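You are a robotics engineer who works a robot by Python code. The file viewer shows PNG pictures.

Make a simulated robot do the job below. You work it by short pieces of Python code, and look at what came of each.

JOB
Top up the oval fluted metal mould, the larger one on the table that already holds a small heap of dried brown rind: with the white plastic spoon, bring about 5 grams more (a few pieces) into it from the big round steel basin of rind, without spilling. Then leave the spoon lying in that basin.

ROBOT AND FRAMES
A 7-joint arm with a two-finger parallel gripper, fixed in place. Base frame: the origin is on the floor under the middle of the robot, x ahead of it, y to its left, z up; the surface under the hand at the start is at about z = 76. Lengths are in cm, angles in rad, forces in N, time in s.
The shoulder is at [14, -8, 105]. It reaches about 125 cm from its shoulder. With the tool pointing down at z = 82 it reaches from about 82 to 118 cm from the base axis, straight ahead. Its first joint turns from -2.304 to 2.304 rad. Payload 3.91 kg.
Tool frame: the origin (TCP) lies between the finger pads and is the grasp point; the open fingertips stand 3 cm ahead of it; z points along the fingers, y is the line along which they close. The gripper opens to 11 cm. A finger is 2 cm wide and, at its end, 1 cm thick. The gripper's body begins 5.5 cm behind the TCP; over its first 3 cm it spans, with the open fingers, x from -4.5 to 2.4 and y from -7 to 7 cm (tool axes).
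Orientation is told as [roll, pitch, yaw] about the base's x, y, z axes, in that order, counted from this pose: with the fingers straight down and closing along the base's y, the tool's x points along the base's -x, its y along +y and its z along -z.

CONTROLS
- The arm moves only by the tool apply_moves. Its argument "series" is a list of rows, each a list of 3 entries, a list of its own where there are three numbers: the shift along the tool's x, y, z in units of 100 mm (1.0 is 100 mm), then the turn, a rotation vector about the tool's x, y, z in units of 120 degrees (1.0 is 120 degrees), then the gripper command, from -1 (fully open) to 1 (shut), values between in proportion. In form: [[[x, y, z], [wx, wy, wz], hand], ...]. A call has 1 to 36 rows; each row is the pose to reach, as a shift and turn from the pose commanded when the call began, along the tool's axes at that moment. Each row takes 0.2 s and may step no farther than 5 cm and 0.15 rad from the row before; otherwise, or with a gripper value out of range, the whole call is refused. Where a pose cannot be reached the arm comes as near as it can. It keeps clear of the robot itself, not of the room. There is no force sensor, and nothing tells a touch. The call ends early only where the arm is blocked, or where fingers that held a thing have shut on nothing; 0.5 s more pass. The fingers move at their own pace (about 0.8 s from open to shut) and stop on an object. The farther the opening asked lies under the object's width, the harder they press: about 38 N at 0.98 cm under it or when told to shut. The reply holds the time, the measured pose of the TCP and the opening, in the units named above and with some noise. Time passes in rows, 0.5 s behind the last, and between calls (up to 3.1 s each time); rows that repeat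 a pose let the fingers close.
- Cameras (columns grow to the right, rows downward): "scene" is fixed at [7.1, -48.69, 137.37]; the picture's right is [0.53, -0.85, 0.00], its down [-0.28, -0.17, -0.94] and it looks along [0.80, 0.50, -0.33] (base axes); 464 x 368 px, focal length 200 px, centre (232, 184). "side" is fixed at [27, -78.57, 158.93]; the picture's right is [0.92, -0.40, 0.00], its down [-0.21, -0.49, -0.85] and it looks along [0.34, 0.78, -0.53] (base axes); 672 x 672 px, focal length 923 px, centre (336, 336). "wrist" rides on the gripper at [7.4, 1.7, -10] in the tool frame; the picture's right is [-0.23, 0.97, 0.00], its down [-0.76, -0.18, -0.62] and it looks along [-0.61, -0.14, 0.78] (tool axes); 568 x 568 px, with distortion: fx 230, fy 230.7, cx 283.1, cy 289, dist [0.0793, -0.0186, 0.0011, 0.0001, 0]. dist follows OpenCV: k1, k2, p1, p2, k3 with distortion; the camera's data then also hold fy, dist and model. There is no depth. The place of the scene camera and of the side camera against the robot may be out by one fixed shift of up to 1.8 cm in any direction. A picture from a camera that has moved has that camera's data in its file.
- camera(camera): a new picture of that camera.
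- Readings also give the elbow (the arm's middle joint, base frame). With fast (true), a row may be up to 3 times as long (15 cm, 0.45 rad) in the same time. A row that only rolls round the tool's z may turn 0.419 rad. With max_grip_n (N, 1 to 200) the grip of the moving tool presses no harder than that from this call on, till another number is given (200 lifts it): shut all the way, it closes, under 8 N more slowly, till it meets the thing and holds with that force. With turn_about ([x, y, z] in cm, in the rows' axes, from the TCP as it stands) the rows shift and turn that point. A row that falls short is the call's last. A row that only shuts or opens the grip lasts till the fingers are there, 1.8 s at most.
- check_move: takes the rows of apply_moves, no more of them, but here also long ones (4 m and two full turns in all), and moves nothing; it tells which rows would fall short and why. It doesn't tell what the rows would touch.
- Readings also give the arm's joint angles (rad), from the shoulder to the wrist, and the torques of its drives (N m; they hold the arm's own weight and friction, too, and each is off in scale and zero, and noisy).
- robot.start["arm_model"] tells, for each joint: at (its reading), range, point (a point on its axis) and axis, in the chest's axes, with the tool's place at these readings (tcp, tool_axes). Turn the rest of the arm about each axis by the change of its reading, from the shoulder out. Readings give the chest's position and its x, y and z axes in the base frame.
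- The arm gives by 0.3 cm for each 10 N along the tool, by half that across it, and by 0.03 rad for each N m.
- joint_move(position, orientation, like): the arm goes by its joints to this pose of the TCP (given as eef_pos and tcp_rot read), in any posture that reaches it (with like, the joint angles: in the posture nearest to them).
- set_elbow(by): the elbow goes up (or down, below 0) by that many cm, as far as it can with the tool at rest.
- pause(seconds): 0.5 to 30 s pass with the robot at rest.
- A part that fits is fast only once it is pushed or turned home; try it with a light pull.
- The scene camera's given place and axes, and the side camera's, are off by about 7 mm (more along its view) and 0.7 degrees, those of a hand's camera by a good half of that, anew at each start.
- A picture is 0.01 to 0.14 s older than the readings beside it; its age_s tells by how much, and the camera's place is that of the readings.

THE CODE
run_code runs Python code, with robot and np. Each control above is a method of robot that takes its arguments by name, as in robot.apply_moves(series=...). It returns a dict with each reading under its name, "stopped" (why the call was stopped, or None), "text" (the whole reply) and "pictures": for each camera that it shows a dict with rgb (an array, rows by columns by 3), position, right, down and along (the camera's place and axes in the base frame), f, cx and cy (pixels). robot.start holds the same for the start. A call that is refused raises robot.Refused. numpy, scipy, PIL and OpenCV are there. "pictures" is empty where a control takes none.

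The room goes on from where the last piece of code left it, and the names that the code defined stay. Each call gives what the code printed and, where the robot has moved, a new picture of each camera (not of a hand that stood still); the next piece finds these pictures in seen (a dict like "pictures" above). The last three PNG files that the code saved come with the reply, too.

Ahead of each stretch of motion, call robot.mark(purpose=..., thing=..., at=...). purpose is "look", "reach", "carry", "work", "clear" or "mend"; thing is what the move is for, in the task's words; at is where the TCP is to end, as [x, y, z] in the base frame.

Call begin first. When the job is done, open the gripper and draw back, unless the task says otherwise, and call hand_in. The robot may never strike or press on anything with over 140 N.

Request:
begin()

```text
The code runs in /workdir/runs/start0.
t: 0.0
eef_pos: [57.91, 38.63, 117.48]
tcp_rot: [-0.001, -0.001, 0.001]
width: 11.0
joint angles: [-0.819, 0.243, 0.0, 1.792, 0.0, 1.107, 0.819]
joint torques: [2.08, -30.79, 3.81, -18.44, -0.13, 0.13, 0.18]
elbow: [26.04, 4.57, 156.25]
chest position: [14.04, -0.02, 104.94]
chest axes: [[1.0, 0.0, 0.0], [0.0, 1.0, 0.0], [0.0, 0.0, 1.0]]
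at 0 s; pictures: scene, wrist, side
```

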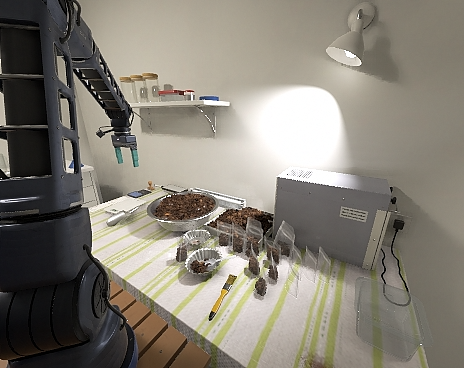

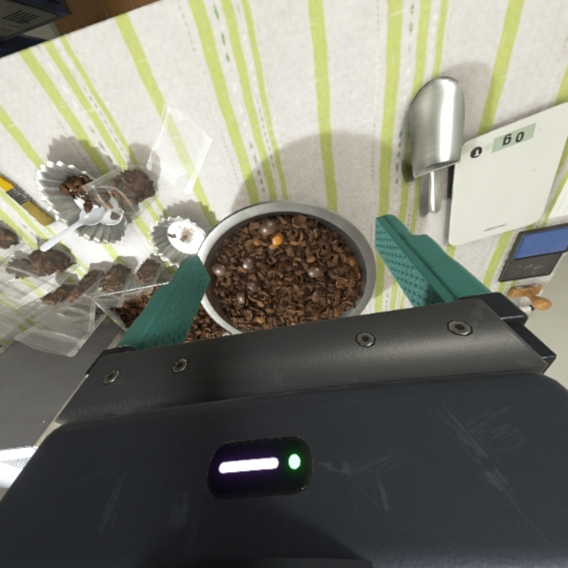

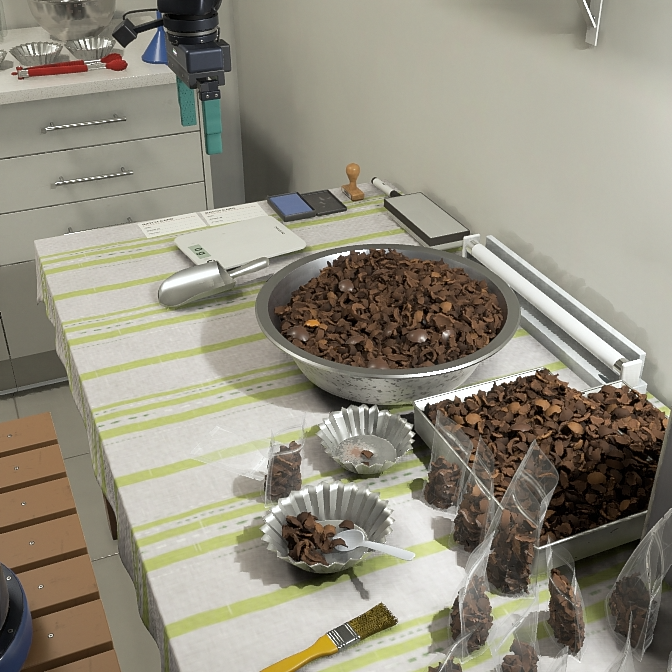

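```python
import cv2, os
from PIL import Image
S=robot.start
print(S.keys())
print(S['text'])
print(S['arm_model'])
for k,p in S['pictures'].items():
    print(k,{a:(b if a!='rgb' else b.shape) for a,b in p.items()})
def crop(p,x0,y0,x1,y1,s,name):
    im=p['rgb'] if isinstance(p,dict) else p
    c=cv2.resize(np.ascontiguousarray(im[y0:y1,x0:x1]),None,fx=s,fy=s,interpolation=cv2.INTER_CUBIC)
    Image.fromarray(c).save(name)
P=S['pictures']
crop(P['side'],240,390,460,610,5,'a.png')
crop(P['side'],240,220,540,420,4,'b.png')
crop(P['wrist'],0,130,220,320,5,'c.png')
```

```text
dict_keys(['stopped', 'text', 't', 'eef_pos', 'tcp_rot', 'width', 'joint angles', 'joint torques', 'elbow', 'chest position', 'chest axes', 'pictures', 'arm_model'])
t: 0.0
eef_pos: [57.91, 38.63, 117.48]
tcp_rot: [-0.001, -0.001, 0.001]
width: 11.0
joint angles: [-0.819, 0.243, 0.0, 1.792, 0.0, 1.107, 0.819]
joint torques: [2.08, -30.79, 3.81, -18.44, -0.13, 0.13, 0.18]
elbow: [26.04, 4.57, 156.25]
chest position: [14.04, -0.02, 104.94]
chest axes: [[1.0, 0.0, 0.0], [0.0, 1.0, 0.0], [0.0, 0.0, 1.0]]
{'at': [-0.81891, 0.24225, -0.00052, 1.79263, 0.0, 1.10671, 0.81821], 'range': [[-2.25147, 2.25147], [-1.46608, 2.05949], [-2.56563, 2.56563], [0.03491, 2.56563], [-2.86234, 2.86234], [-2.00713, 2.00713], [-3.00197, 3.00197]], 'point': [[0.0, -8.0, -16.98], [0.0, -8.0, 0.02], [2.65, -5.16, 15.77], [11.81, 4.63, 51.45], [22.93, 16.51, 48.29], [43.68, 38.67, 33.1], [43.68, 38.67, 26.1]], 'axis': [[0.0, 0.0, -1.0], [-0.7304, 0.683, 0.0], [0.1638, 0.1752, 0.9708], [-0.73, 0.6834, -0.0002], [0.6112, 0.6528, -0.4475], [-0.73, 0.6835, -0.0001], [0.0001, 0.0, -1.0]], 'slides': [False, False, False, False, False, False, False], 'tcp': [43.68, 38.67, 12.6], 'tool_axes': [[-1.0, 0.0, -0.0001], [0.0, 1.0, 0.0], [0.0001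, 0.0, -1.0]]}
scene {'position': array([  7.1 , -48.69, 137.37]), 'right': array([ 0.5287, -0.8488,  0.    ]), 'down': array([-0.2777, -0.173 , -0.945 ]), 'along': array([ 0.8021,  0.4996, -0.3272]), 'f': 200.0, 'cx': 232.0, 'cy': 184.0, 'age_s': 0.043, 'rgb': (368, 464, 3)}
wrist {'position': array([ 50.33,  40.36, 127.63]), 'right': array([ 0.227 ,  0.9738, -0.0024]), 'down': array([ 0.7628, -0.1763,  0.6221]), 'along': array([ 0.6054, -0.143 , -0.783 ]), 'f': 230.0, 'cx': 283.1, 'cy': 289.0, 'fy': 230.7, 'dist': array([ 0.0793, -0.0186,  0.0011,  0.0001,  0.    ]), 'model': 'radial', 'age_s': 0.048, 'rgb': (568, 568, 3)}
side {'position': array([ 27.  , -78.57, 158.93]), 'right': array([ 0.9185, -0.3954,  0.    ]), 'down': array([-0.2097, -0.4871, -0.8478]), 'along': array([ 0.3352,  0.7787, -0.5303]), 'f': 923.2, 'cx': 336.0, 'cy': 336.0, 'age_s': 0.055, 'rgb': (672, 672, 3)}
at 0 s; pictures: a.png, b.png, c.png
```

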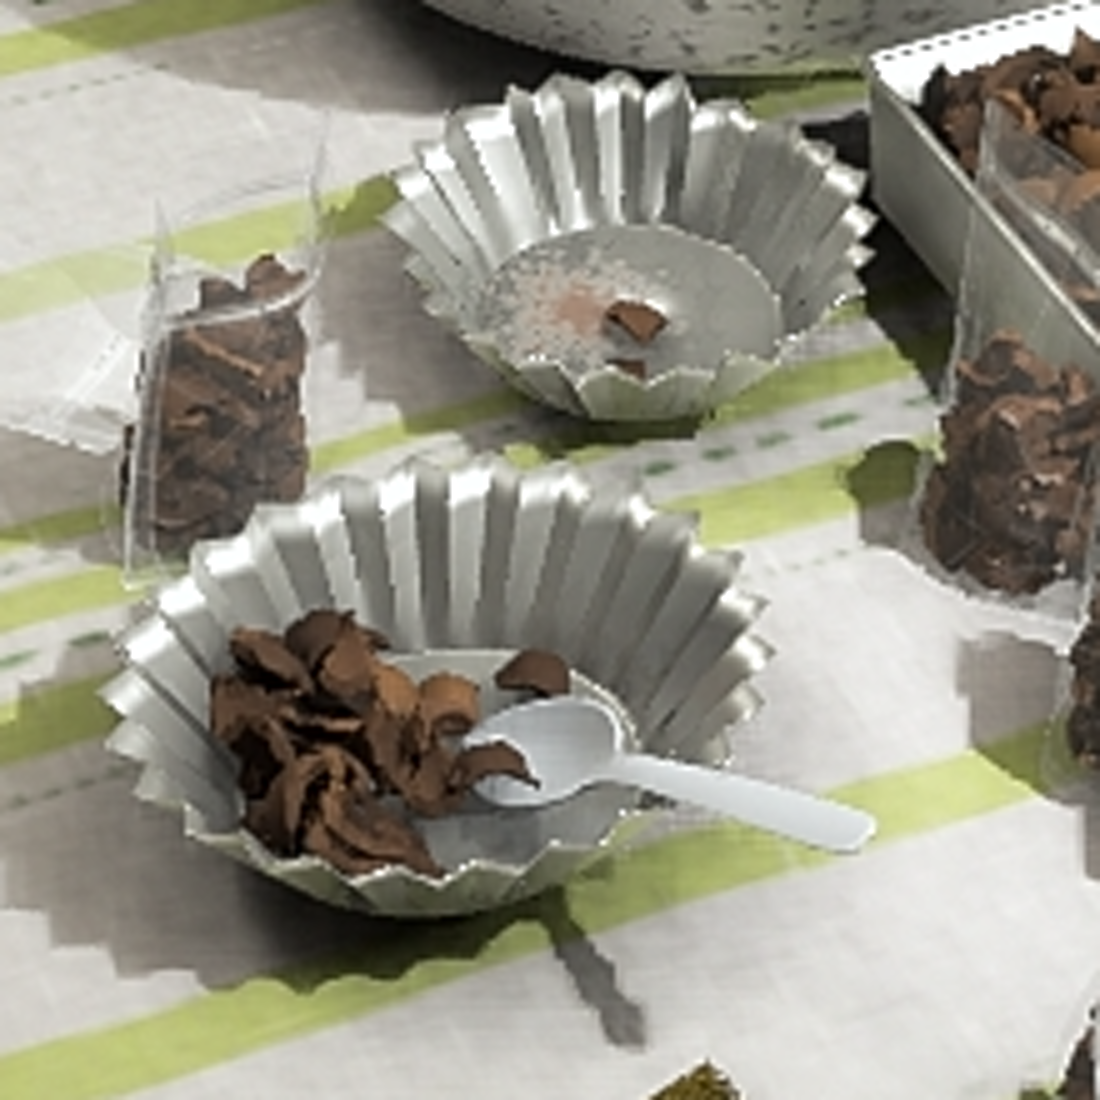

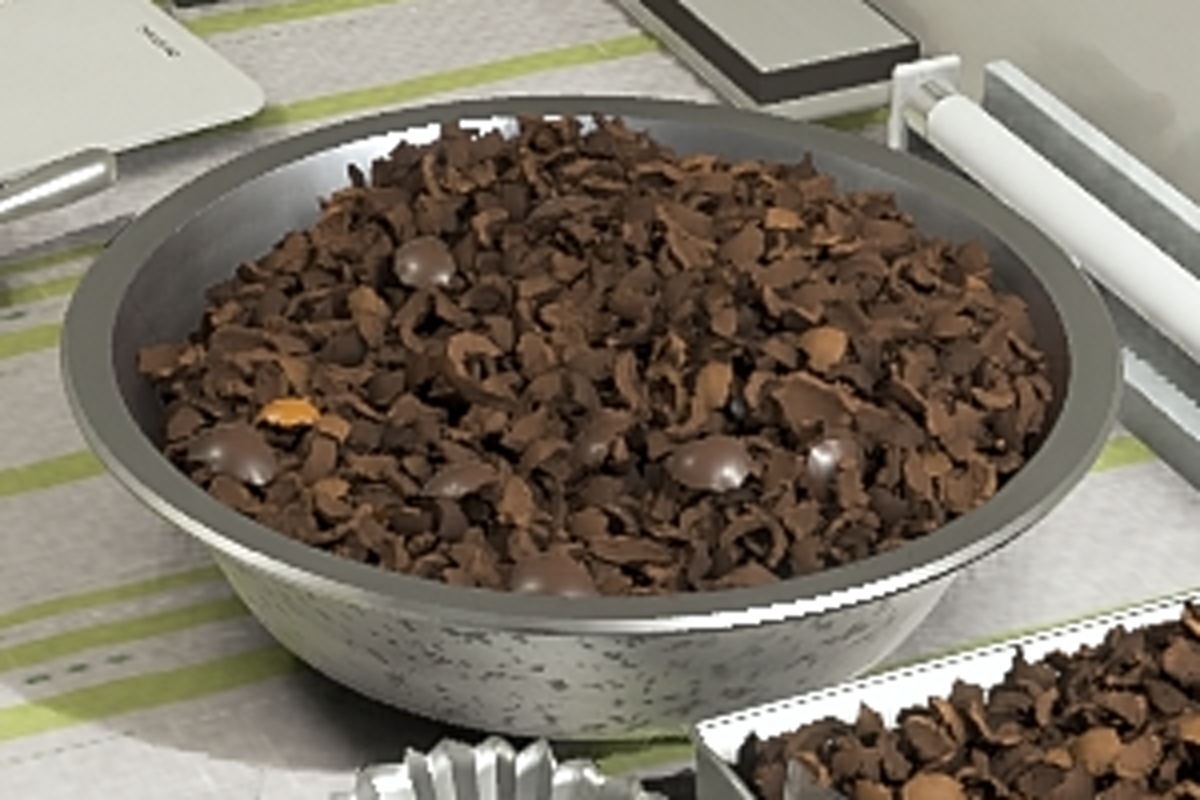

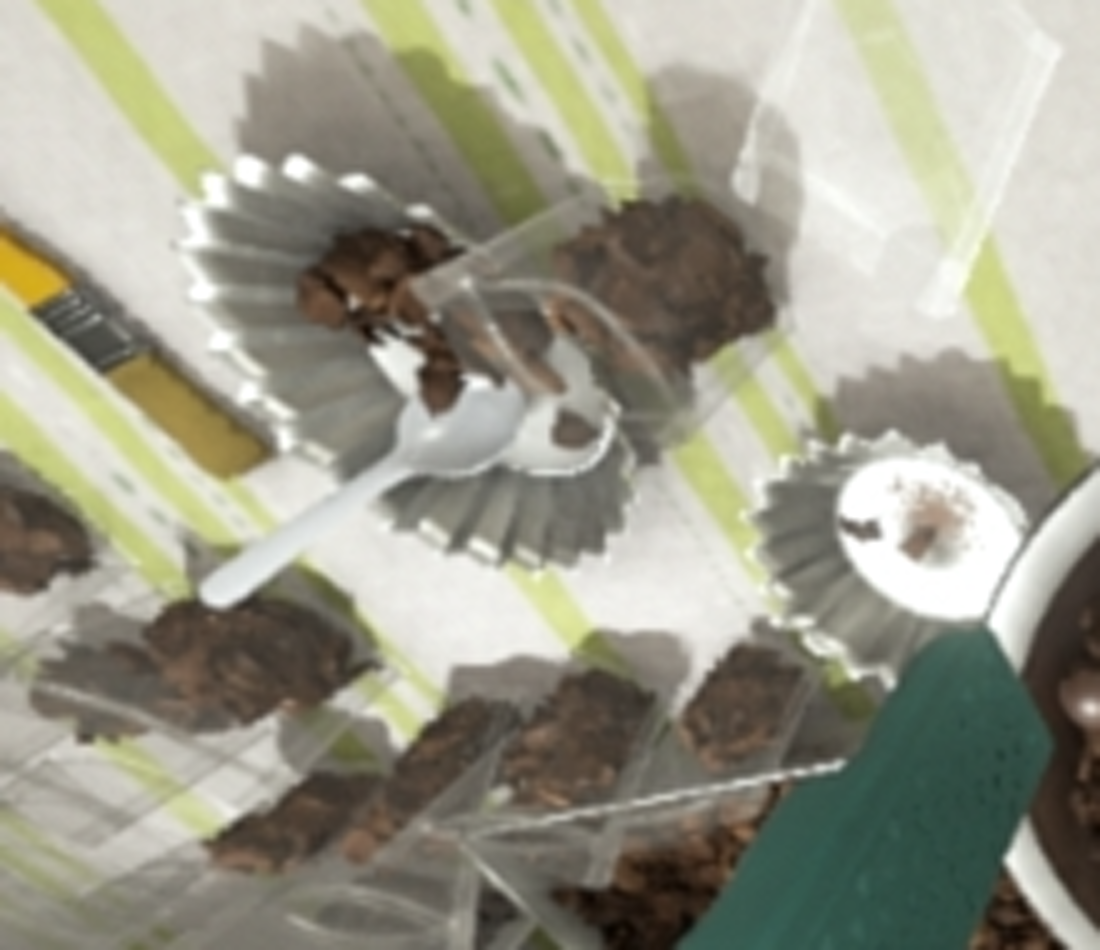

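```python
crop(P['scene'],130,180,340,330,6,'a.png')
crop(P['wrist'],180,180,400,350,5,'b.png')
crop(P['side'],380,350,672,672,4,'c.png')
```

```text
at 0 s; pictures: a.png, b.png, c.png
```

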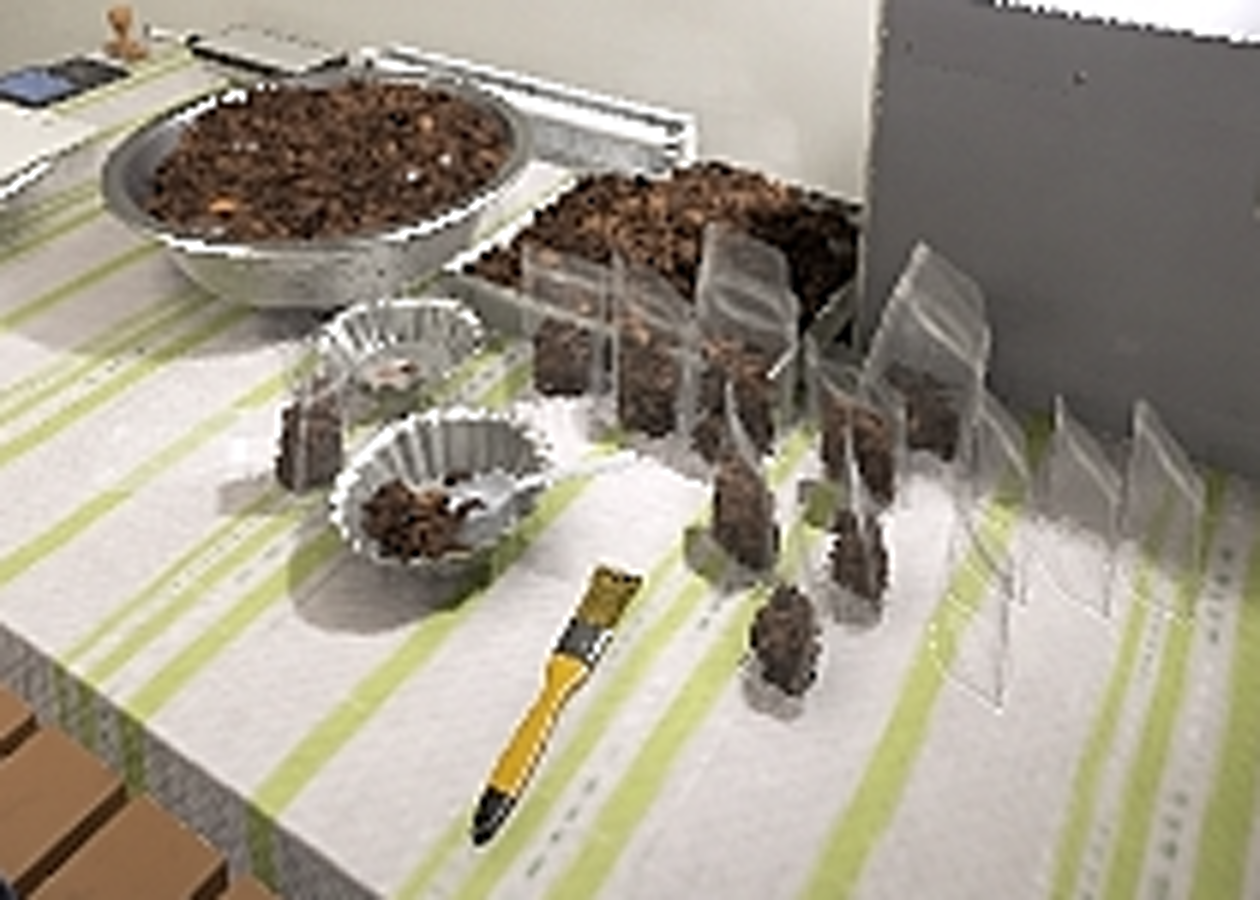

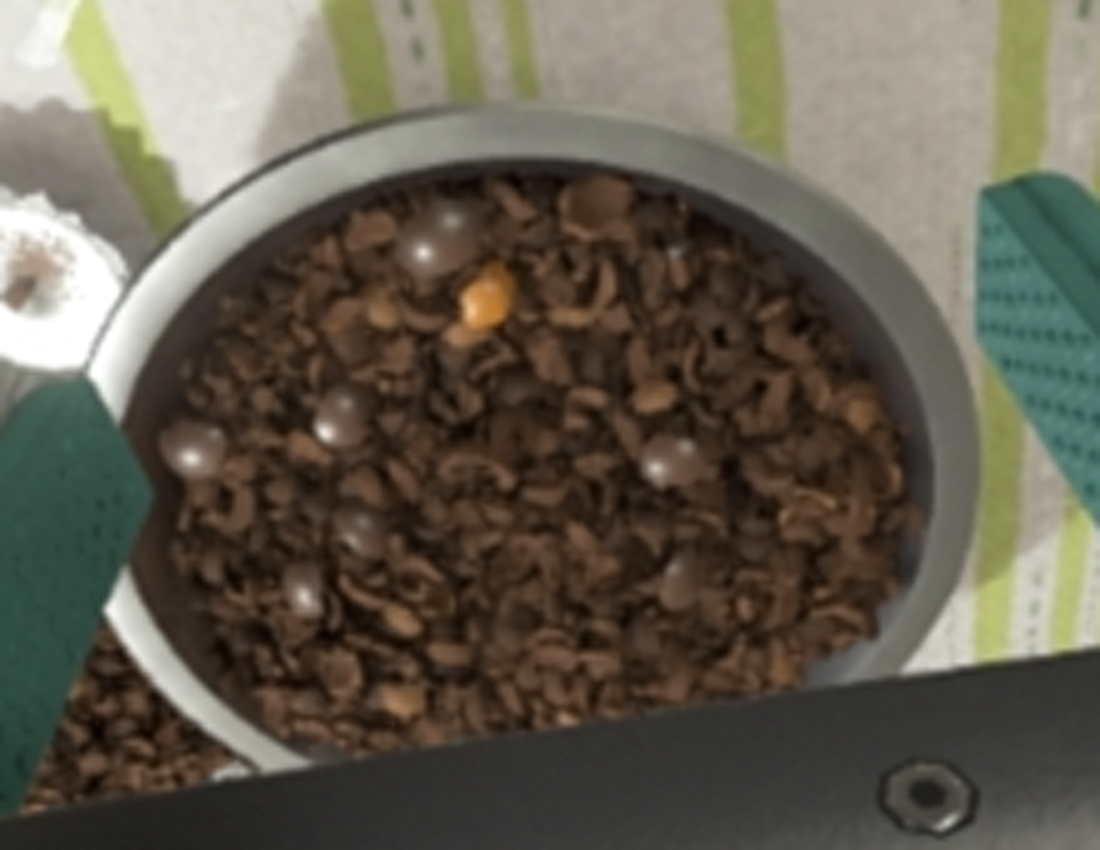

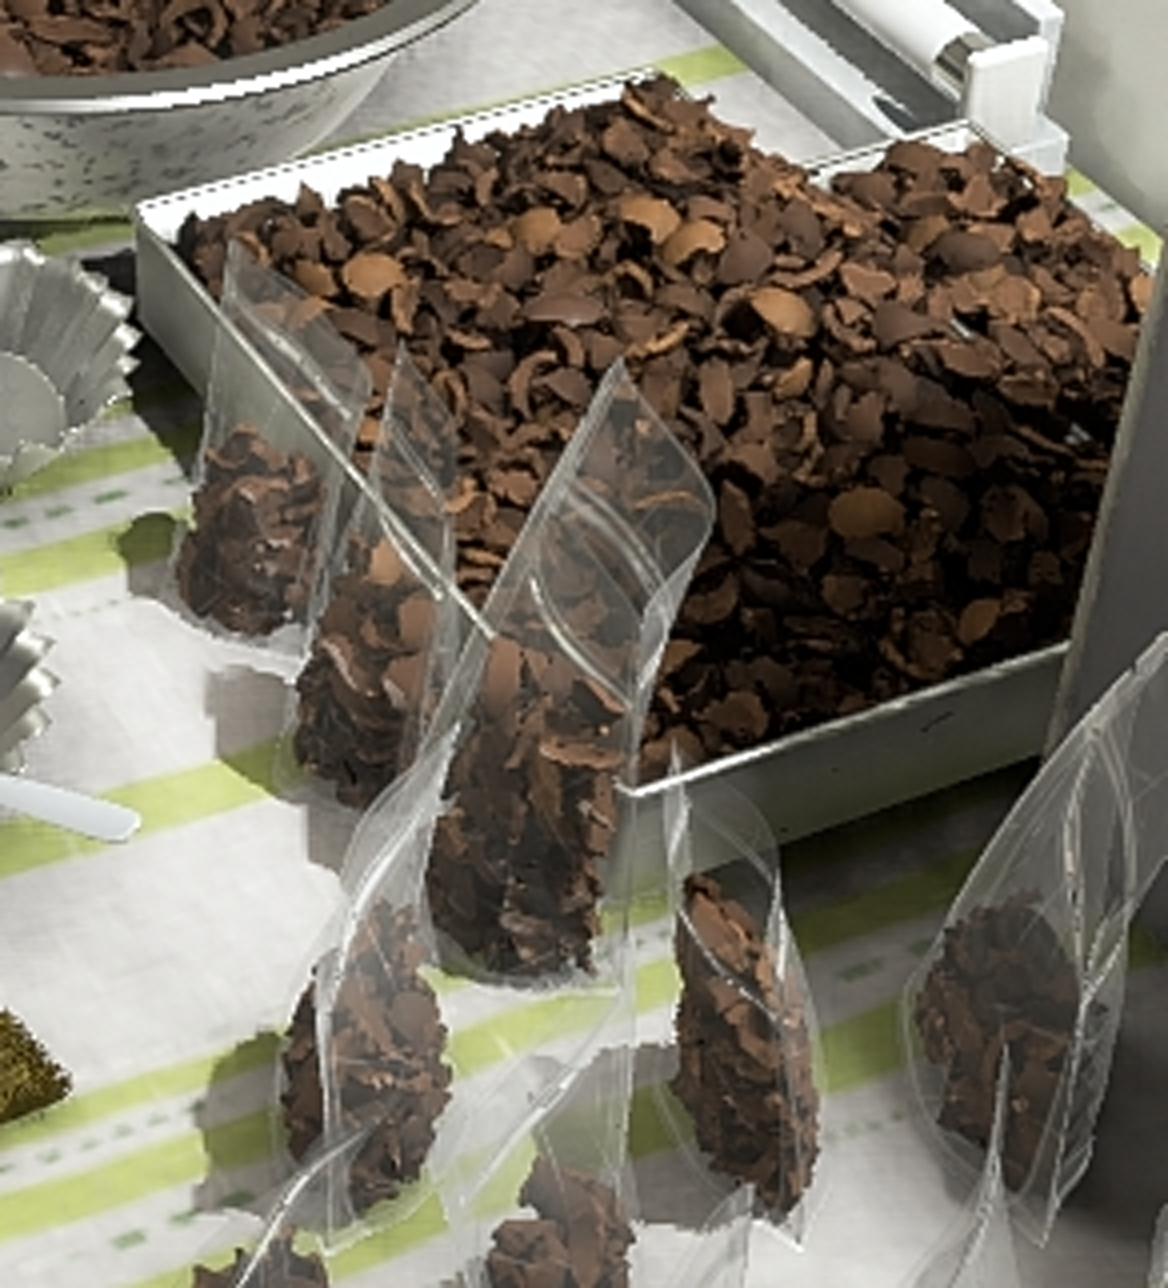

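```python
from scipy.spatial.transform import Rotation as Rot
from scipy.optimize import least_squares
np.set_printoptions(precision=2,suppress=True)
def Kmat(p): return np.array([[p['f'],0,p['cx']],[0,p.get('fy',p['f']),p['cy']],[0,0,1.]])
def ray(p,uv):
    d=p.get('dist',None)
    xy=cv2.undistortPointsIter(np.array([[uv]],float),Kmat(p),np.array(d) if d is not None else np.zeros(5),None,None,(3,100,1e-10))[0,0] if hasattr(cv2,'undistortPointsIter') else cv2.undistortPoints(np.array([[uv]],float),Kmat(p),np.array(d) if d is not None else np.zeros(5))[0,0]
    r=xy[0]*np.array(p['right'])+xy[1]*np.array(p['down'])+np.array(p['along'])
    return np.array(p['position'],float),r/np.linalg.norm(r)
def proj(p,X):
    X=np.atleast_2d(np.array(X,float))-p['position']
    c=np.stack([X@p['right'],X@p['down'],X@p['along']],1)
    d=p.get('dist',None)
    uv,_=cv2.projectPoints(c,np.zeros(3),np.zeros(3),Kmat(p),np.array(d) if d is not None else np.zeros(5))
    return uv[:,0].squeeze()
def tri(*obs):
    A=np.zeros((3,3));b=np.zeros(3);rs=[]
    for p,uv in obs:
        o,r=ray(p,uv);M=np.eye(3)-np.outer(r,r);A+=M;b+=M@o;rs.append((o,M))
    X=np.linalg.solve(A,b)
    return X,[round(float(np.linalg.norm(M@(X-o))),2) for o,M in rs]
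def onz(p,uv,z):
    o,r=ray(p,uv);return o+r*(z-o[2])/r[2]
def U(x0,y0,s): return lambda u,v:(x0+(u+.5)/s-.5,y0+(v+.5)/s-.5)
sa=U(240,390,5);sb=U(240,220,4);wc=U(0,130,5);sc=U(130,180,6);wb=U(180,180,5);s3=U(380,350,4)
sd,wr,sn=P['side'],P['wrist'],P['scene']
print('handle end',tri((sd,sa(868,836)),(wr,wc(207,598))))
print('neck',tri((sd,sa(620,767)),(wr,wc(405,460))))
print('lone piece',tri((sd,sa(535,672)),(wr,wc(573,428))))
print('small mould piece',tri((sd,sa(637,320)),(wr,wc(918,540))))
print('orange',tri((sd,sb(290,411)),(wr,wb(487,298)),(sn,sc(222,206))))
print('orange',tri((sd,sb(290,411)),(wr,wb(487,298))))
print('dome1',tri((sd,sb(425,262)),(wr,wb(672,460))))
print('dome2',tri((sd,sb(712,463)),(wr,wb(305,590))))
print('dome3',tri((sd,sb(235,455)),(wr,wb(440,240))))
print('dome4',tri((sd,sb(460,480)),(wr,wb(342,418))))
print('dome5',tri((sd,sb(550,577)),(wr,wb(195,450))))
print('brush corner',tri((sd,(381,603)),(wr,wc(272,455)),(sn,sc(598,568))))
print('brush corner',tri((sd,s3(72,1085)),(wr,wc(225,478)),(sn,sc(643,578))))
print('tray corner',tri((sd,s3(138,208)),(sn,sc(450,268))))
print('bag1 top',tri((sd,s3(232,240)),(sn,sc(525,243))))
print('bag2 top',tri((sd,s3(402,342)),(sn,sc(615,250))))
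print('bag3 top',tri((sd,s3(620,358)),(sn,sc(708,224))))
print('bag4 top',tri((sd,s3(462,722)),(sn,sc(728,380))))
for n,uv in dict(b1=(250,620),b2=(350,790),b3=(515,960),b4=(365,1190),b5=(750,1190)).items(): print(n,onz(sd,s3(*uv),76))
print('left bag',onz(sd,sa(125,585),76),onz(sd,sa(300,510),76),tri((sd,sa(160,200)),(wr,wc(410,285))))
```

```text
handle end (array([ 63.64, -13.97,  83.51]), [0.53, 0.53])
neck (array([61.2 , -5.99, 79.31]), [0.63, 0.63])
lone piece (array([61.73, -0.11, 77.13]), [0.5, 0.5])
small mould piece (array([69.82, 11.48, 77.01]), [0.65, 0.65])
orange (array([71.21, 34.08, 85.59]), [0.3, 0.87, 0.58])
orange (array([71.04, 34.25, 85.33]), [0.57, 0.57])
dome1 (array([79.46, 40.39, 86.82]), [0.57, 0.57])
dome2 (array([83.06, 22.44, 86.64]), [0.62, 0.62])
dome3 (array([68.37, 32.99, 84.81]), [0.46, 0.46])
dome4 (array([74.93, 26.83, 85.52]), [0.52, 0.52])
dome5 (array([75.28, 19.91, 85.3 ]), [0.59, 0.59])
brush corner (array([ 60.35, -13.65,  77.03]), [0.42, 0.68, 0.5])
brush corner (array([ 60.98, -16.64,  76.99]), [0.39, 0.85, 0.64])
tray corner (array([78.13, 12.65, 82.94]), [0.14, 0.14])
bag1 top (array([75.92,  2.63, 89.27]), [0.05, 0.05])
bag2 top (array([77.55, -4.88, 90.1 ]), [0.04, 0.04])
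bag3 top (array([ 80.69, -11.25,  92.94]), [0.13, 0.13])
bag4 top (array([ 72.58, -17.07,  86.42]), [0.58, 0.58])
b1 [75.72 -0.59 76.  ]
b2 [74.83 -8.58 76.  ]
b3 [ 75.8  -16.52  76.  ]
b4 [ 67.52 -21.99  76.  ]
b5 [ 77.25 -26.18  76.  ]
left bag [54.21  8.26 76.  ] [59.48  9.16 76.  ] (array([54.61,  7.45, 88.82]), [0.77, 0.77])
at 0 s; pictures: none, as the robot has not moved
```

```python
R0=np.array([[-1,0,0],[0,1,0],[0,0,-1.]])
def Rof(rpy): return Rot.from_euler('xyz',rpy).as_matrix()@R0
def rpyof(R): return Rot.from_matrix(R@R0.T).as_euler('xyz')
def avg(cam,n=6):
    ps=[robot.camera(camera=cam)['pictures'][cam] for _ in range(n)]
    p=dict(ps[0]);p['rgb']=np.mean([q['rgb'].astype(float) for q in ps],0).round().astype(np.uint8)
    for k in ['position','right','down','along']: p[k]=np.mean([q[k] for q in ps],0)
    return p
def cropm(p,x0,y0,x1,y1,s,name,pts=(),lines=(),gamma=1):
    im=p['rgb']
    c=cv2.resize(np.ascontiguousarray(im[y0:y1,x0:x1]),None,fx=s,fy=s,interpolation=cv2.INTER_CUBIC)
    if gamma!=1: c=(255*(c/255.)**gamma).astype(np.uint8)
    f=lambda X:tuple(int(round(v)) for v in (proj(p,X)-[x0,y0]+.5)*s-.5)
    for X in pts: cv2.circle(c,f(X),3,(255,0,0),-1)
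    for L in lines:
        for a,b in zip(L[:-1],L[1:]): cv2.line(c,f(a),f(b),(255,0,255),1,cv2.LINE_AA)
    Image.fromarray(c).save(name)
r=robot.camera(camera='side');print(r['text'])
T=np.array(S['eef_pos']);R=Rof(S['tcp_rot'])
pts=[T+R@np.array([x,y,3]) for x in(-1,1) for y in(-6.5,-5.5,5.5,6.5)]+[T+R@np.array([x,y,z]) for x in(-4.5,2.4) for y in(-7,7) for z in (-5.5,-8.5)]
cropm(sd,100,0,260,170,6,'a.png',pts)
cropm(sn,85,95,165,180,12,'b.png',pts)
```

```text
taken
at 0 s; pictures: a.png, b.png
```

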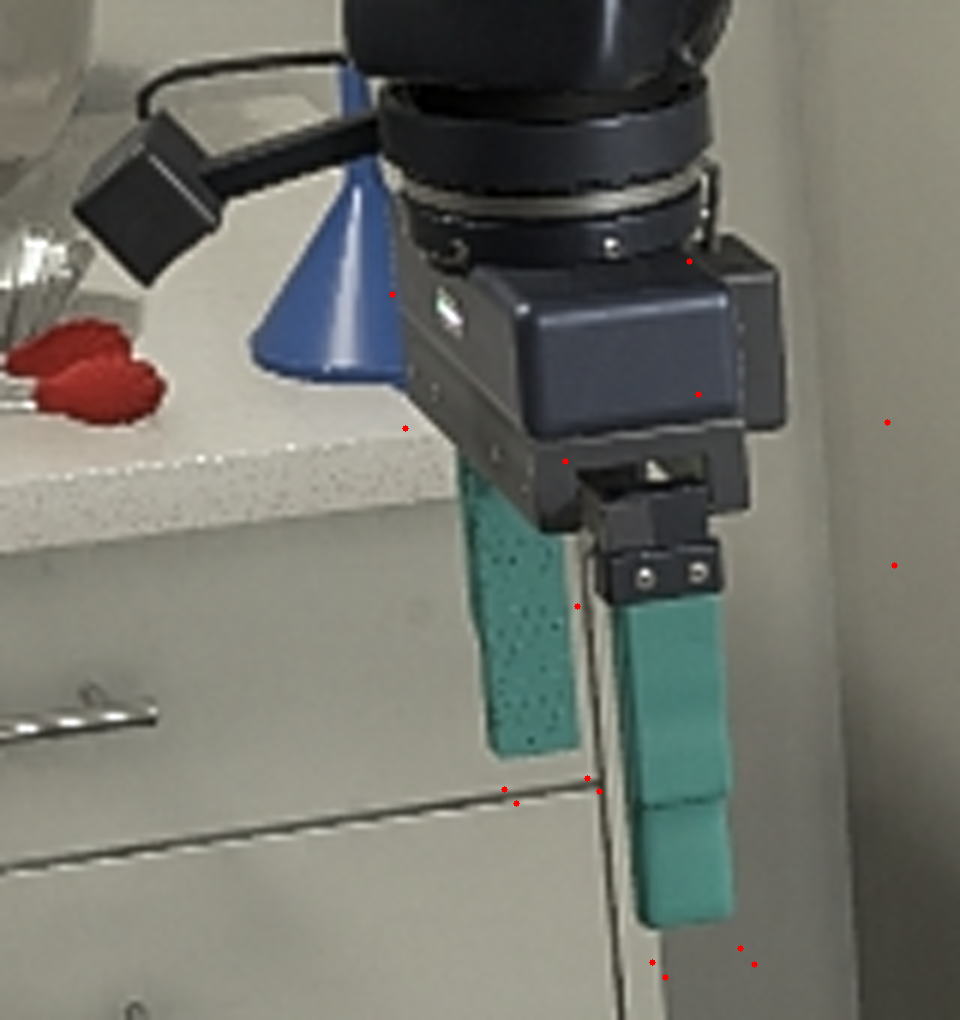

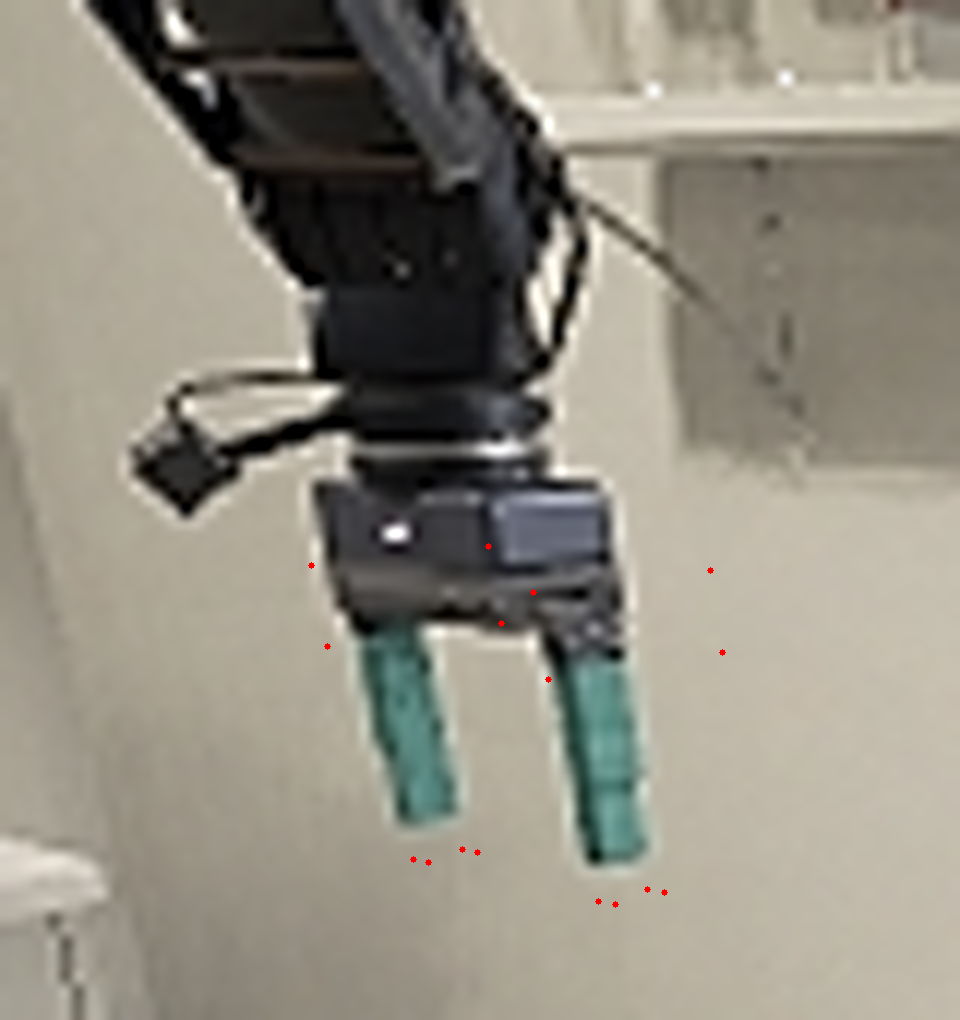

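```python
sd0=avg('side',8);wr0=avg('wrist',8);sn0=avg('scene',8)
print(wr0['position'],wr0['along'])
cropm(wr0,340,190,480,330,7,'a.png',pts[:8])
cropm(wr0,110,230,250,370,7,'b.png',pts[:8])
cropm(sd0,270,235,510,385,6,'c.png',gamma=0.7)
```

```text
[ 50.33  40.36 127.63] [ 0.61 -0.14 -0.78]
at 0 s; pictures: a.png, b.png, c.png
```

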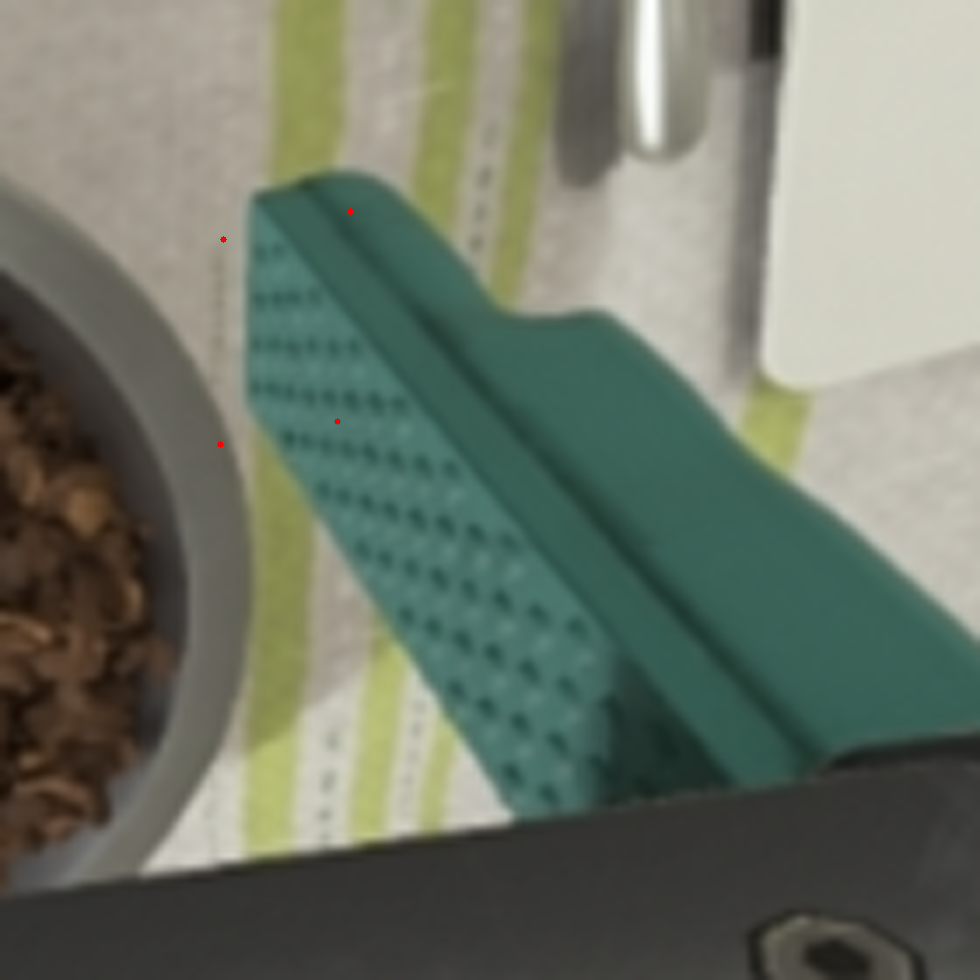

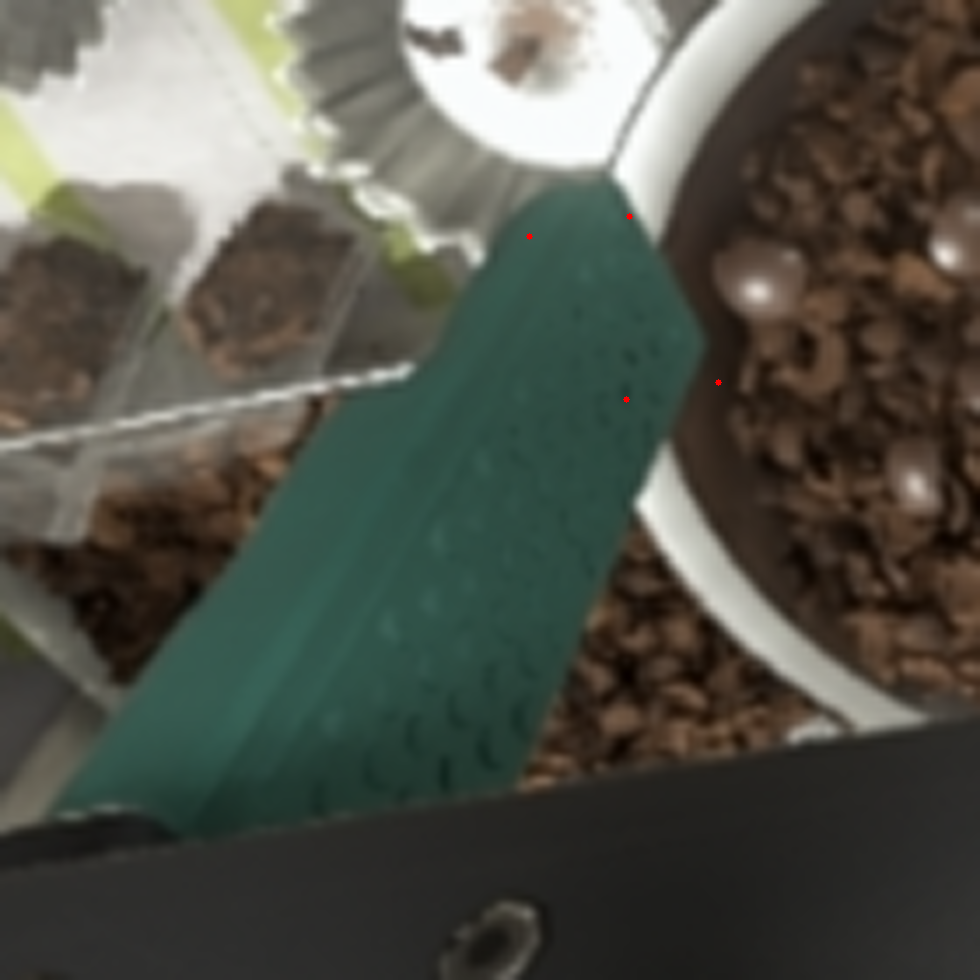

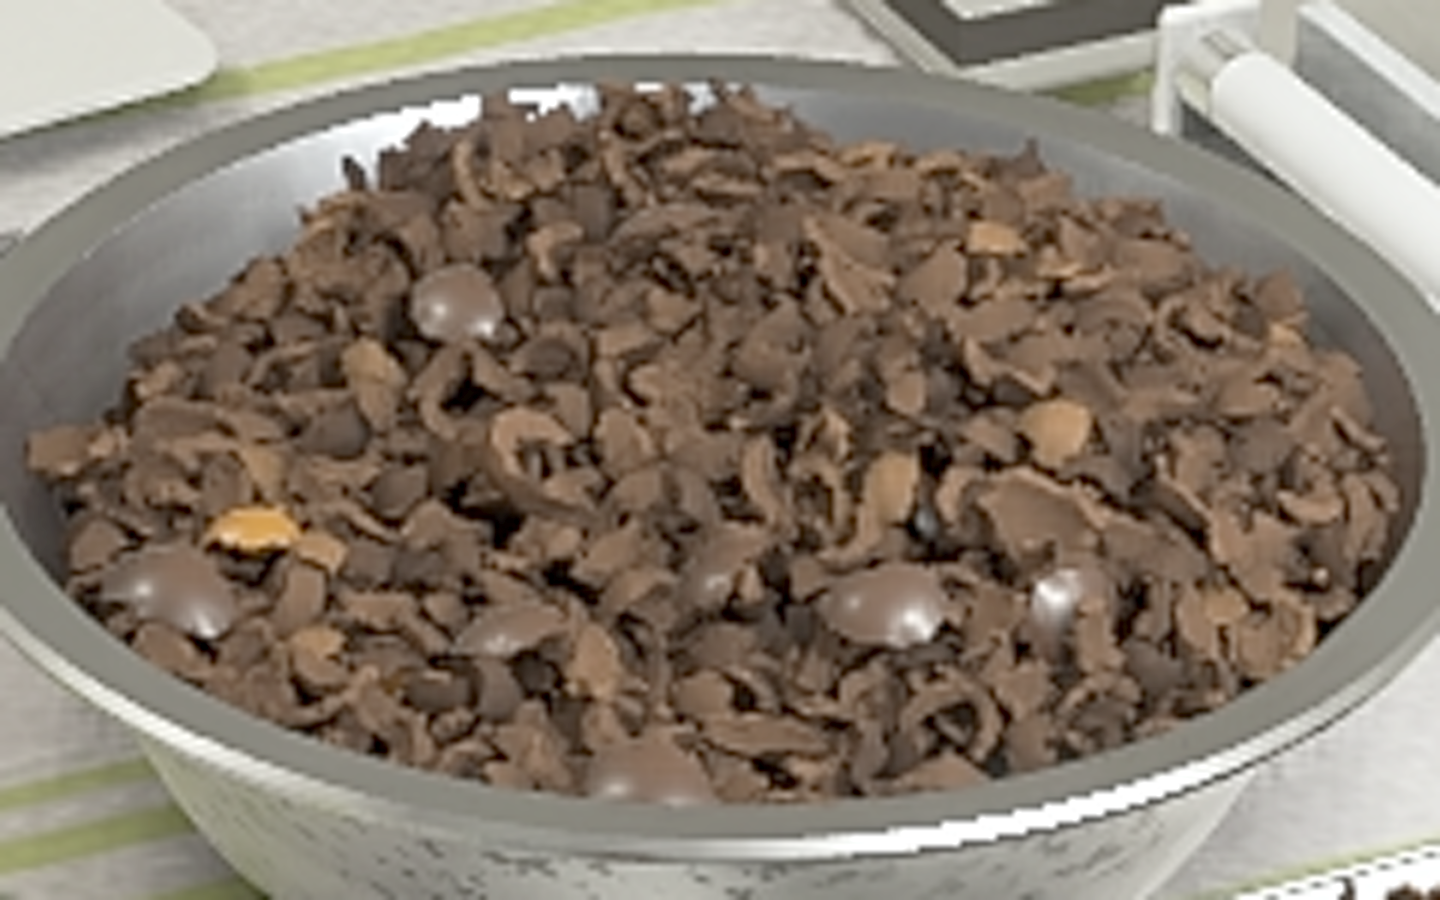

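```python
# nominal wrist camera in the tool frame
def axes(p): return np.stack([p['right'],p['down'],p['along']],1)
def ortho(M):
    u,s,v=np.linalg.svd(M);return u@v
T0=np.array(S['eef_pos']);Rs=Rof(S['tcp_rot'])
Cw=Rs.T@(wr['position']-T0);Aw=ortho(Rs.T@axes(wr));print(Cw,Aw)
def toolpose(p):
    R=ortho(axes(p))@Aw.T;return p['position']-R@Cw,R
CAL=dict(side=np.zeros(6),scene=np.zeros(6),wrist=np.zeros(6))
def kind(p): return 'wrist' if 'dist' in p else ('side' if p['f']>500 else 'scene')
def cor(p,cal=None):
    c=(cal or CAL)[kind(p)];A=ortho(axes(p));q=dict(p)
    q['position']=p['position']+(A@Aw.T@c[:3] if kind(p)=='wrist' else c[:3])
    A=A@Rot.from_rotvec(c[3:]).as_matrix();q['right'],q['down'],q['along']=A.T
    return q
OBS={ # name: [(pic,uv,sigma)]
'hend':[(sd,sa(868,836),.7),(wr,wc(207,598),.7)],
'neck':[(sd,sa(620,767),1),(wr,wc(405,460),1)],
'lone':[(sd,sa(535,672),1),(wr,wc(573,428),1)],
'smp':[(sd,sa(637,320),1),(wr,wc(918,540),1)],
'orange':[(sd,sb(290,411),.7),(wr,wb(487,298),.7),(sn,sc(222,206),.7)],
'dome1':[(sd,sb(425,262),1.5),(wr,wb(672,460),1)],
'dome2':[(sd,sb(712,463),1.5),(wr,wb(305,590),1)],
'br1':[(sd,(381,603),1.5),(wr,wc(272,455),1),(sn,sc(598,568),1)],
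'br2':[(sd,s3(72,1085),1.5),(wr,wc(225,478),1),(sn,sc(643,578),1)],
'tray':[(sd,s3(138,208),1),(sn,sc(450,268),1)],
'bag1':[(sd,s3(232,240),1),(sn,sc(525,243),1)],
'bag2':[(sd,s3(402,342),1),(sn,sc(615,250),1)],
'bag3':[(sd,s3(620,358),1),(sn,sc(708,224),1)],
}
f1=U(340,190,7);f2=U(110,230,7);f3=U(100,0,6);f4=U(85,95,12)
# tool-fixed fingertip corners: (pic,T,R,(x,y),uv,sigma)
FOBS=[(wr,T0,Rs,(1,5.5),f1(251,195),.5),(wr,T0,Rs,(-1,5.5),f1(246,402),.5),(wr,T0,Rs,(1,-5.5),f2(610,172),.5),(wr,T0,Rs,(-1,-5.5),f2(706,340),.5),
(sd,T0,Rs,(1,5.5),f3(497,758),.7),(sd,T0,Rs,(-1,5.5),f3(580,747),.7),(sd,T0,Rs,(1,-6.5),f3(648,930),.7),(sd,T0,Rs,(-1,-6.5),f3(735,918),.7),
(sn,T0,Rs,(0,6),f4(428,822),.7),(sn,T0,Rs,(0,-6),f4(617,862),.7)]
ZP={'lone':(76.9,.4),'smp':(76.7,.4),'br1':(76.7,.5),'br2':(76.7,.5)}
PT={}
def BA(verbose=True):
    global CAL,ZT
    names=list(OBS)
    X0=[tri(*[(cor(p),uv) for p,uv,s in OBS[n]])[0] for n in names]
    x0=np.concatenate([CAL['side'],CAL['scene'],CAL['wrist'],[2.8],np.zeros(3),np.ravel(X0)])
    def res(x,rep=False):
        cal=dict(side=x[:6],scene=x[6:12],wrist=x[12:18]);zt=x[18];sh=x[19:22];X=x[22:].reshape(-1,3)
        cache={}
        def C(p):
            if id(p) not in cache: cache[id(p)]=cor(p,cal)
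            return cache[id(p)]
        r=[(x[0:3]-sh)/.6,x[3:6]/.009,(x[6:9]-sh)/.6,x[9:12]/.009,x[12:15]/.3,x[15:18]/.005,[(zt-2.9)/.25],sh/.8]
        for n,Xi in zip(names,X):
            e=[(proj(C(p),Xi)-uv)/s for p,uv,s in OBS[n]];r+=e
            if rep: print(n,Xi,np.round([np.linalg.norm(a) for a in e],1))
            if n in ZP: r.append([(Xi[2]-ZP[n][0])/ZP[n][1]])
        for p,T,R,xy,uv,s in FOBS:
            e=(proj(C(p),T+R@np.array([*xy,zt]))-uv)/s;r.append(e)
            if rep: print(' f',kind(p),e,end='')
        return np.concatenate(r)
    o=least_squares(res,x0,loss='soft_l1',f_scale=2,x_scale='jac');x=o.x
    CAL=dict(side=x[:6],scene=x[6:12],wrist=x[12:18]);ZT=x[18]
    for n,X in zip(names,x[22:].reshape(-1,3)): PT[n]=X
    if verbose: res(x,True)
    print('\n',{k:(v[:3],np.degrees(v[3:])) for k,v in CAL.items()},ZT,o.cost)
BA()
```

```text
[  7.57   1.73 -10.16] [[-0.23 -0.76 -0.6 ]
 [ 0.97 -0.18 -0.14]
 [ 0.   -0.62  0.78]]
hend [ 64.16 -14.6   83.32] [0.2 0.4]
neck [61.76 -6.67 79.08] [0.4 0.7]
lone [62.24 -0.74 76.8 ] [0.2 0.3]
smp [70.4  10.93 76.61] [0.3 0.5]
orange [71.66 33.93 84.67] [0.4 0.8 0.6]
dome1 [80.1  40.2  86.14] [0.1 0.1]
dome2 [83.66 22.08 86.17] [0. 0.]
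br1 [ 60.72 -13.98  76.77] [0.4 0.6 0.7]
br2 [ 61.32 -16.96  76.72] [0.2 0.1 0.4]
tray [78.62 13.05 81.66] [0.1 0.3]
bag1 [76.46  2.94 87.89] [0.1 0.4]
bag2 [78.16 -4.56 88.68] [0.1 0.5]
bag3 [ 81.43 -10.8   91.58] [0.  0.2]
 f wrist [-0.06 -2.1 ] f wrist [-0.51  0.61] f wrist [ 0.7  -0.05] f wrist [-0.1   1.43] f side [ 0.25 -0.05] f side [ 0.34 -0.27] f side [-0.42  0.28] f side [ 0.07 -0.15] f scene [0.35 0.1 ] f scene [0.12 0.15]
 {'side': (array([ 0.62, -0.16, -0.39]), array([-0.24, -0.16,  0.14])), 'scene': (array([ 0.78,  0.39, -0.73]), array([-0.32, -0.08, -0.05])), 'wrist': (array([-0.42, -0.11,  0.02]), array([-0.46, -0.01, -0.32]))} 2.791628073252157 9.640942592021187
at 0 s; pictures: none, as the robot has not moved
```

```python
from scipy.spatial.transform import Slerp
from scipy.interpolate import PchipInterpolator, CubicSpline
CMD=[T0.copy(),R0.copy(),-1.0]
LOG=[]
def frame(head,e,roll=0):
    h,e=np.radians(head),np.radians(e)
    f=np.array([np.cos(h),np.sin(h),0]);up=np.array([0,0,1.])
    z=f*np.cos(e)-up*np.sin(e);x=f*np.sin(e)+up*np.cos(e)
    return Rot.from_rotvec(f*np.radians(roll)).as_matrix()@np.stack([x,np.cross(z,x),z],1)
def hand(w): return 1-2*w/11
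def rows(poses):
    T,R,_=CMD
    return [[(R.T@(t-T)/10).tolist(),(Rot.from_matrix(R.T@r).as_rotvec()/np.radians(120)).tolist(),float(g)] for t,r,g in poses]
def steps(poses):
    q=[CMD]+list(poses)
    return max(np.linalg.norm(a[0]-b[0]) for a,b in zip(q,q[1:])),max(Rot.from_matrix(a[1].T@b[1]).magnitude() for a,b in zip(q,q[1:]))
def run(poses,**kw):
    global CMD
    r=robot.apply_moves(series=rows(poses),**kw)
    CMD=[np.array(poses[-1][0]),np.array(poses[-1][1]),poses[-1][2]]
    LOG.append((CMD,r));print(r['text']);print('stopped',r['stopped'],'cmd',CMD[0],'err',np.array(r['eef_pos'])-CMD[0],np.degrees(Rot.from_matrix(Rof(r['tcp_rot'])@CMD[1].T).as_rotvec()))
    return r
def line(T,R,g,n,start=None):
    a=start or CMD;sl=Slerp([0,1],Rot.from_matrix([a[1],R]));out=[]
    for i in range(1,n+1):
        s=(1-np.cos(np.pi*i/n))/2
        out.append((a[0]+(np.array(T)-a[0])*s,sl(s).as_matrix(),a[2]+(g-a[2])*s))
    return out
d=PT['neck']-PT['hend'];d/=np.linalg.norm(d);head=np.degrees(np.arctan2(d[1],d[0]));print(head,np.degrees(np.arcsin(d[2])))
Rg=frame(head,70);G=PT['hend']+2.3*d;Tg=G-1.6*Rg[:,2];Tp=Tg-12*Rg[:,2];print(G,Tg,Tp)
ps=line(Tp,Rg,hand(4.5),20);print(steps(ps))
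print(robot.check_move(series=rows(ps+[(Tg,Rg,0)]))['text'])
```

```text
106.82934488136694 -27.077208486533785
[ 63.57 -12.64  82.27] [ 63.73 -13.16  83.77] [ 64.91 -17.09  95.05]
(np.float64(4.730051487746063), 0.10304783022283745)
every row is in reach
at 0 s; pictures: scene, wrist, side
```

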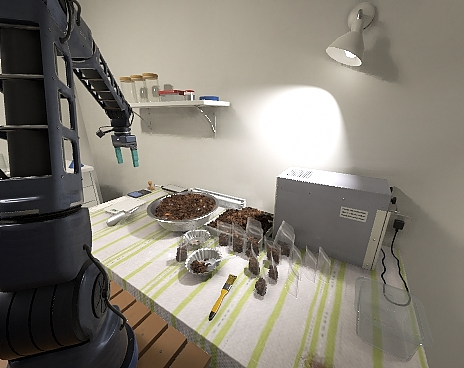

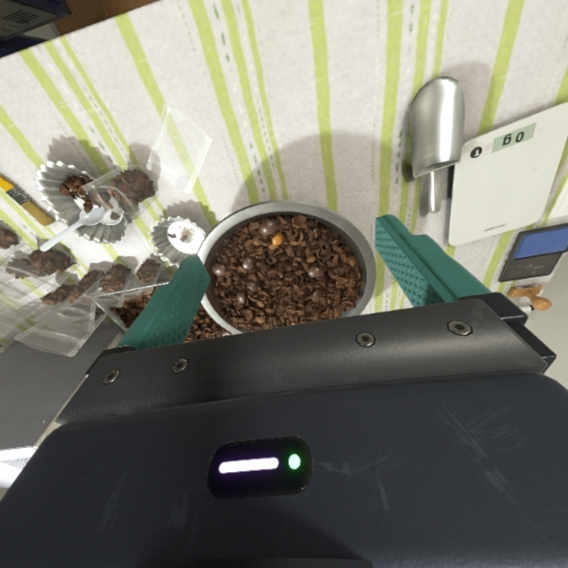

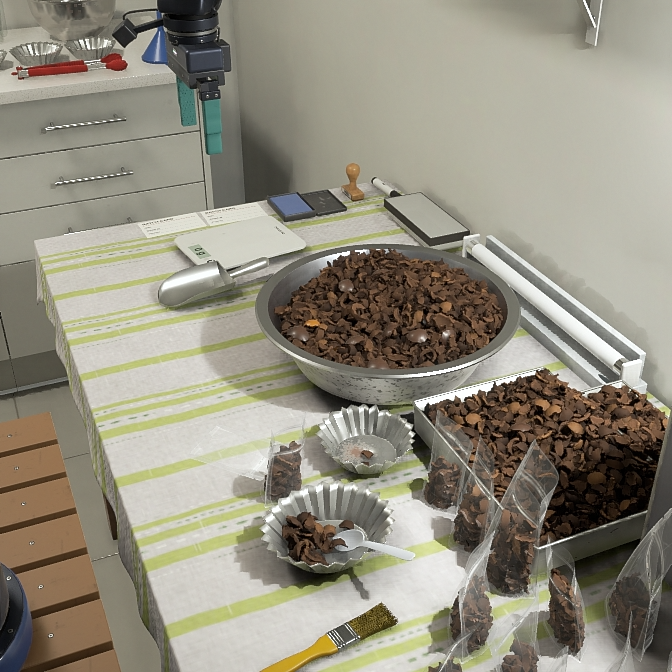

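```python
robot.mark(purpose='reach',thing='white plastic spoon',at=Tg.tolist())
r1=run(ps)
wr1=avg('wrist',4);sd1=avg('side',2);sn1=avg('scene',2)
print(toolpose(wr1)[0])
cropm(cor(wr1),100,60,420,380,4,'a.png',[PT[k] for k in ['hend','neck','lone','br1','br2']])
```

```text
t: 4.5
eef_pos: [64.58, -16.98, 95.07]
tcp_rot: [0.002, 0.351, -1.275]
width: 4.7
joint angles: [-0.061, 0.401, -0.408, 2.189, 0.578, 0.89, 0.499]
joint torques: [1.52, -30.98, 1.82, -13.45, 0.04, 0.43, 0.2]
elbow: [38.98, -8.03, 153.24]
joints allow a turn about the tool's z of: [2.967, -5.236]
chest position: [14.05, -0.02, 104.94]
chest axes: [[1.0, 0.0, -0.0001], [0.0, 1.0, 0.0001], [0.0001, -0.0001, 1.0]]
stopped None cmd [ 64.91 -17.09  95.05] err [-0.33  0.11  0.02] [ 0.14 -0.07  0.08]
[ 64.64 -17.28  94.98]
at 4 s; pictures: scene, wrist, side, a.png
```

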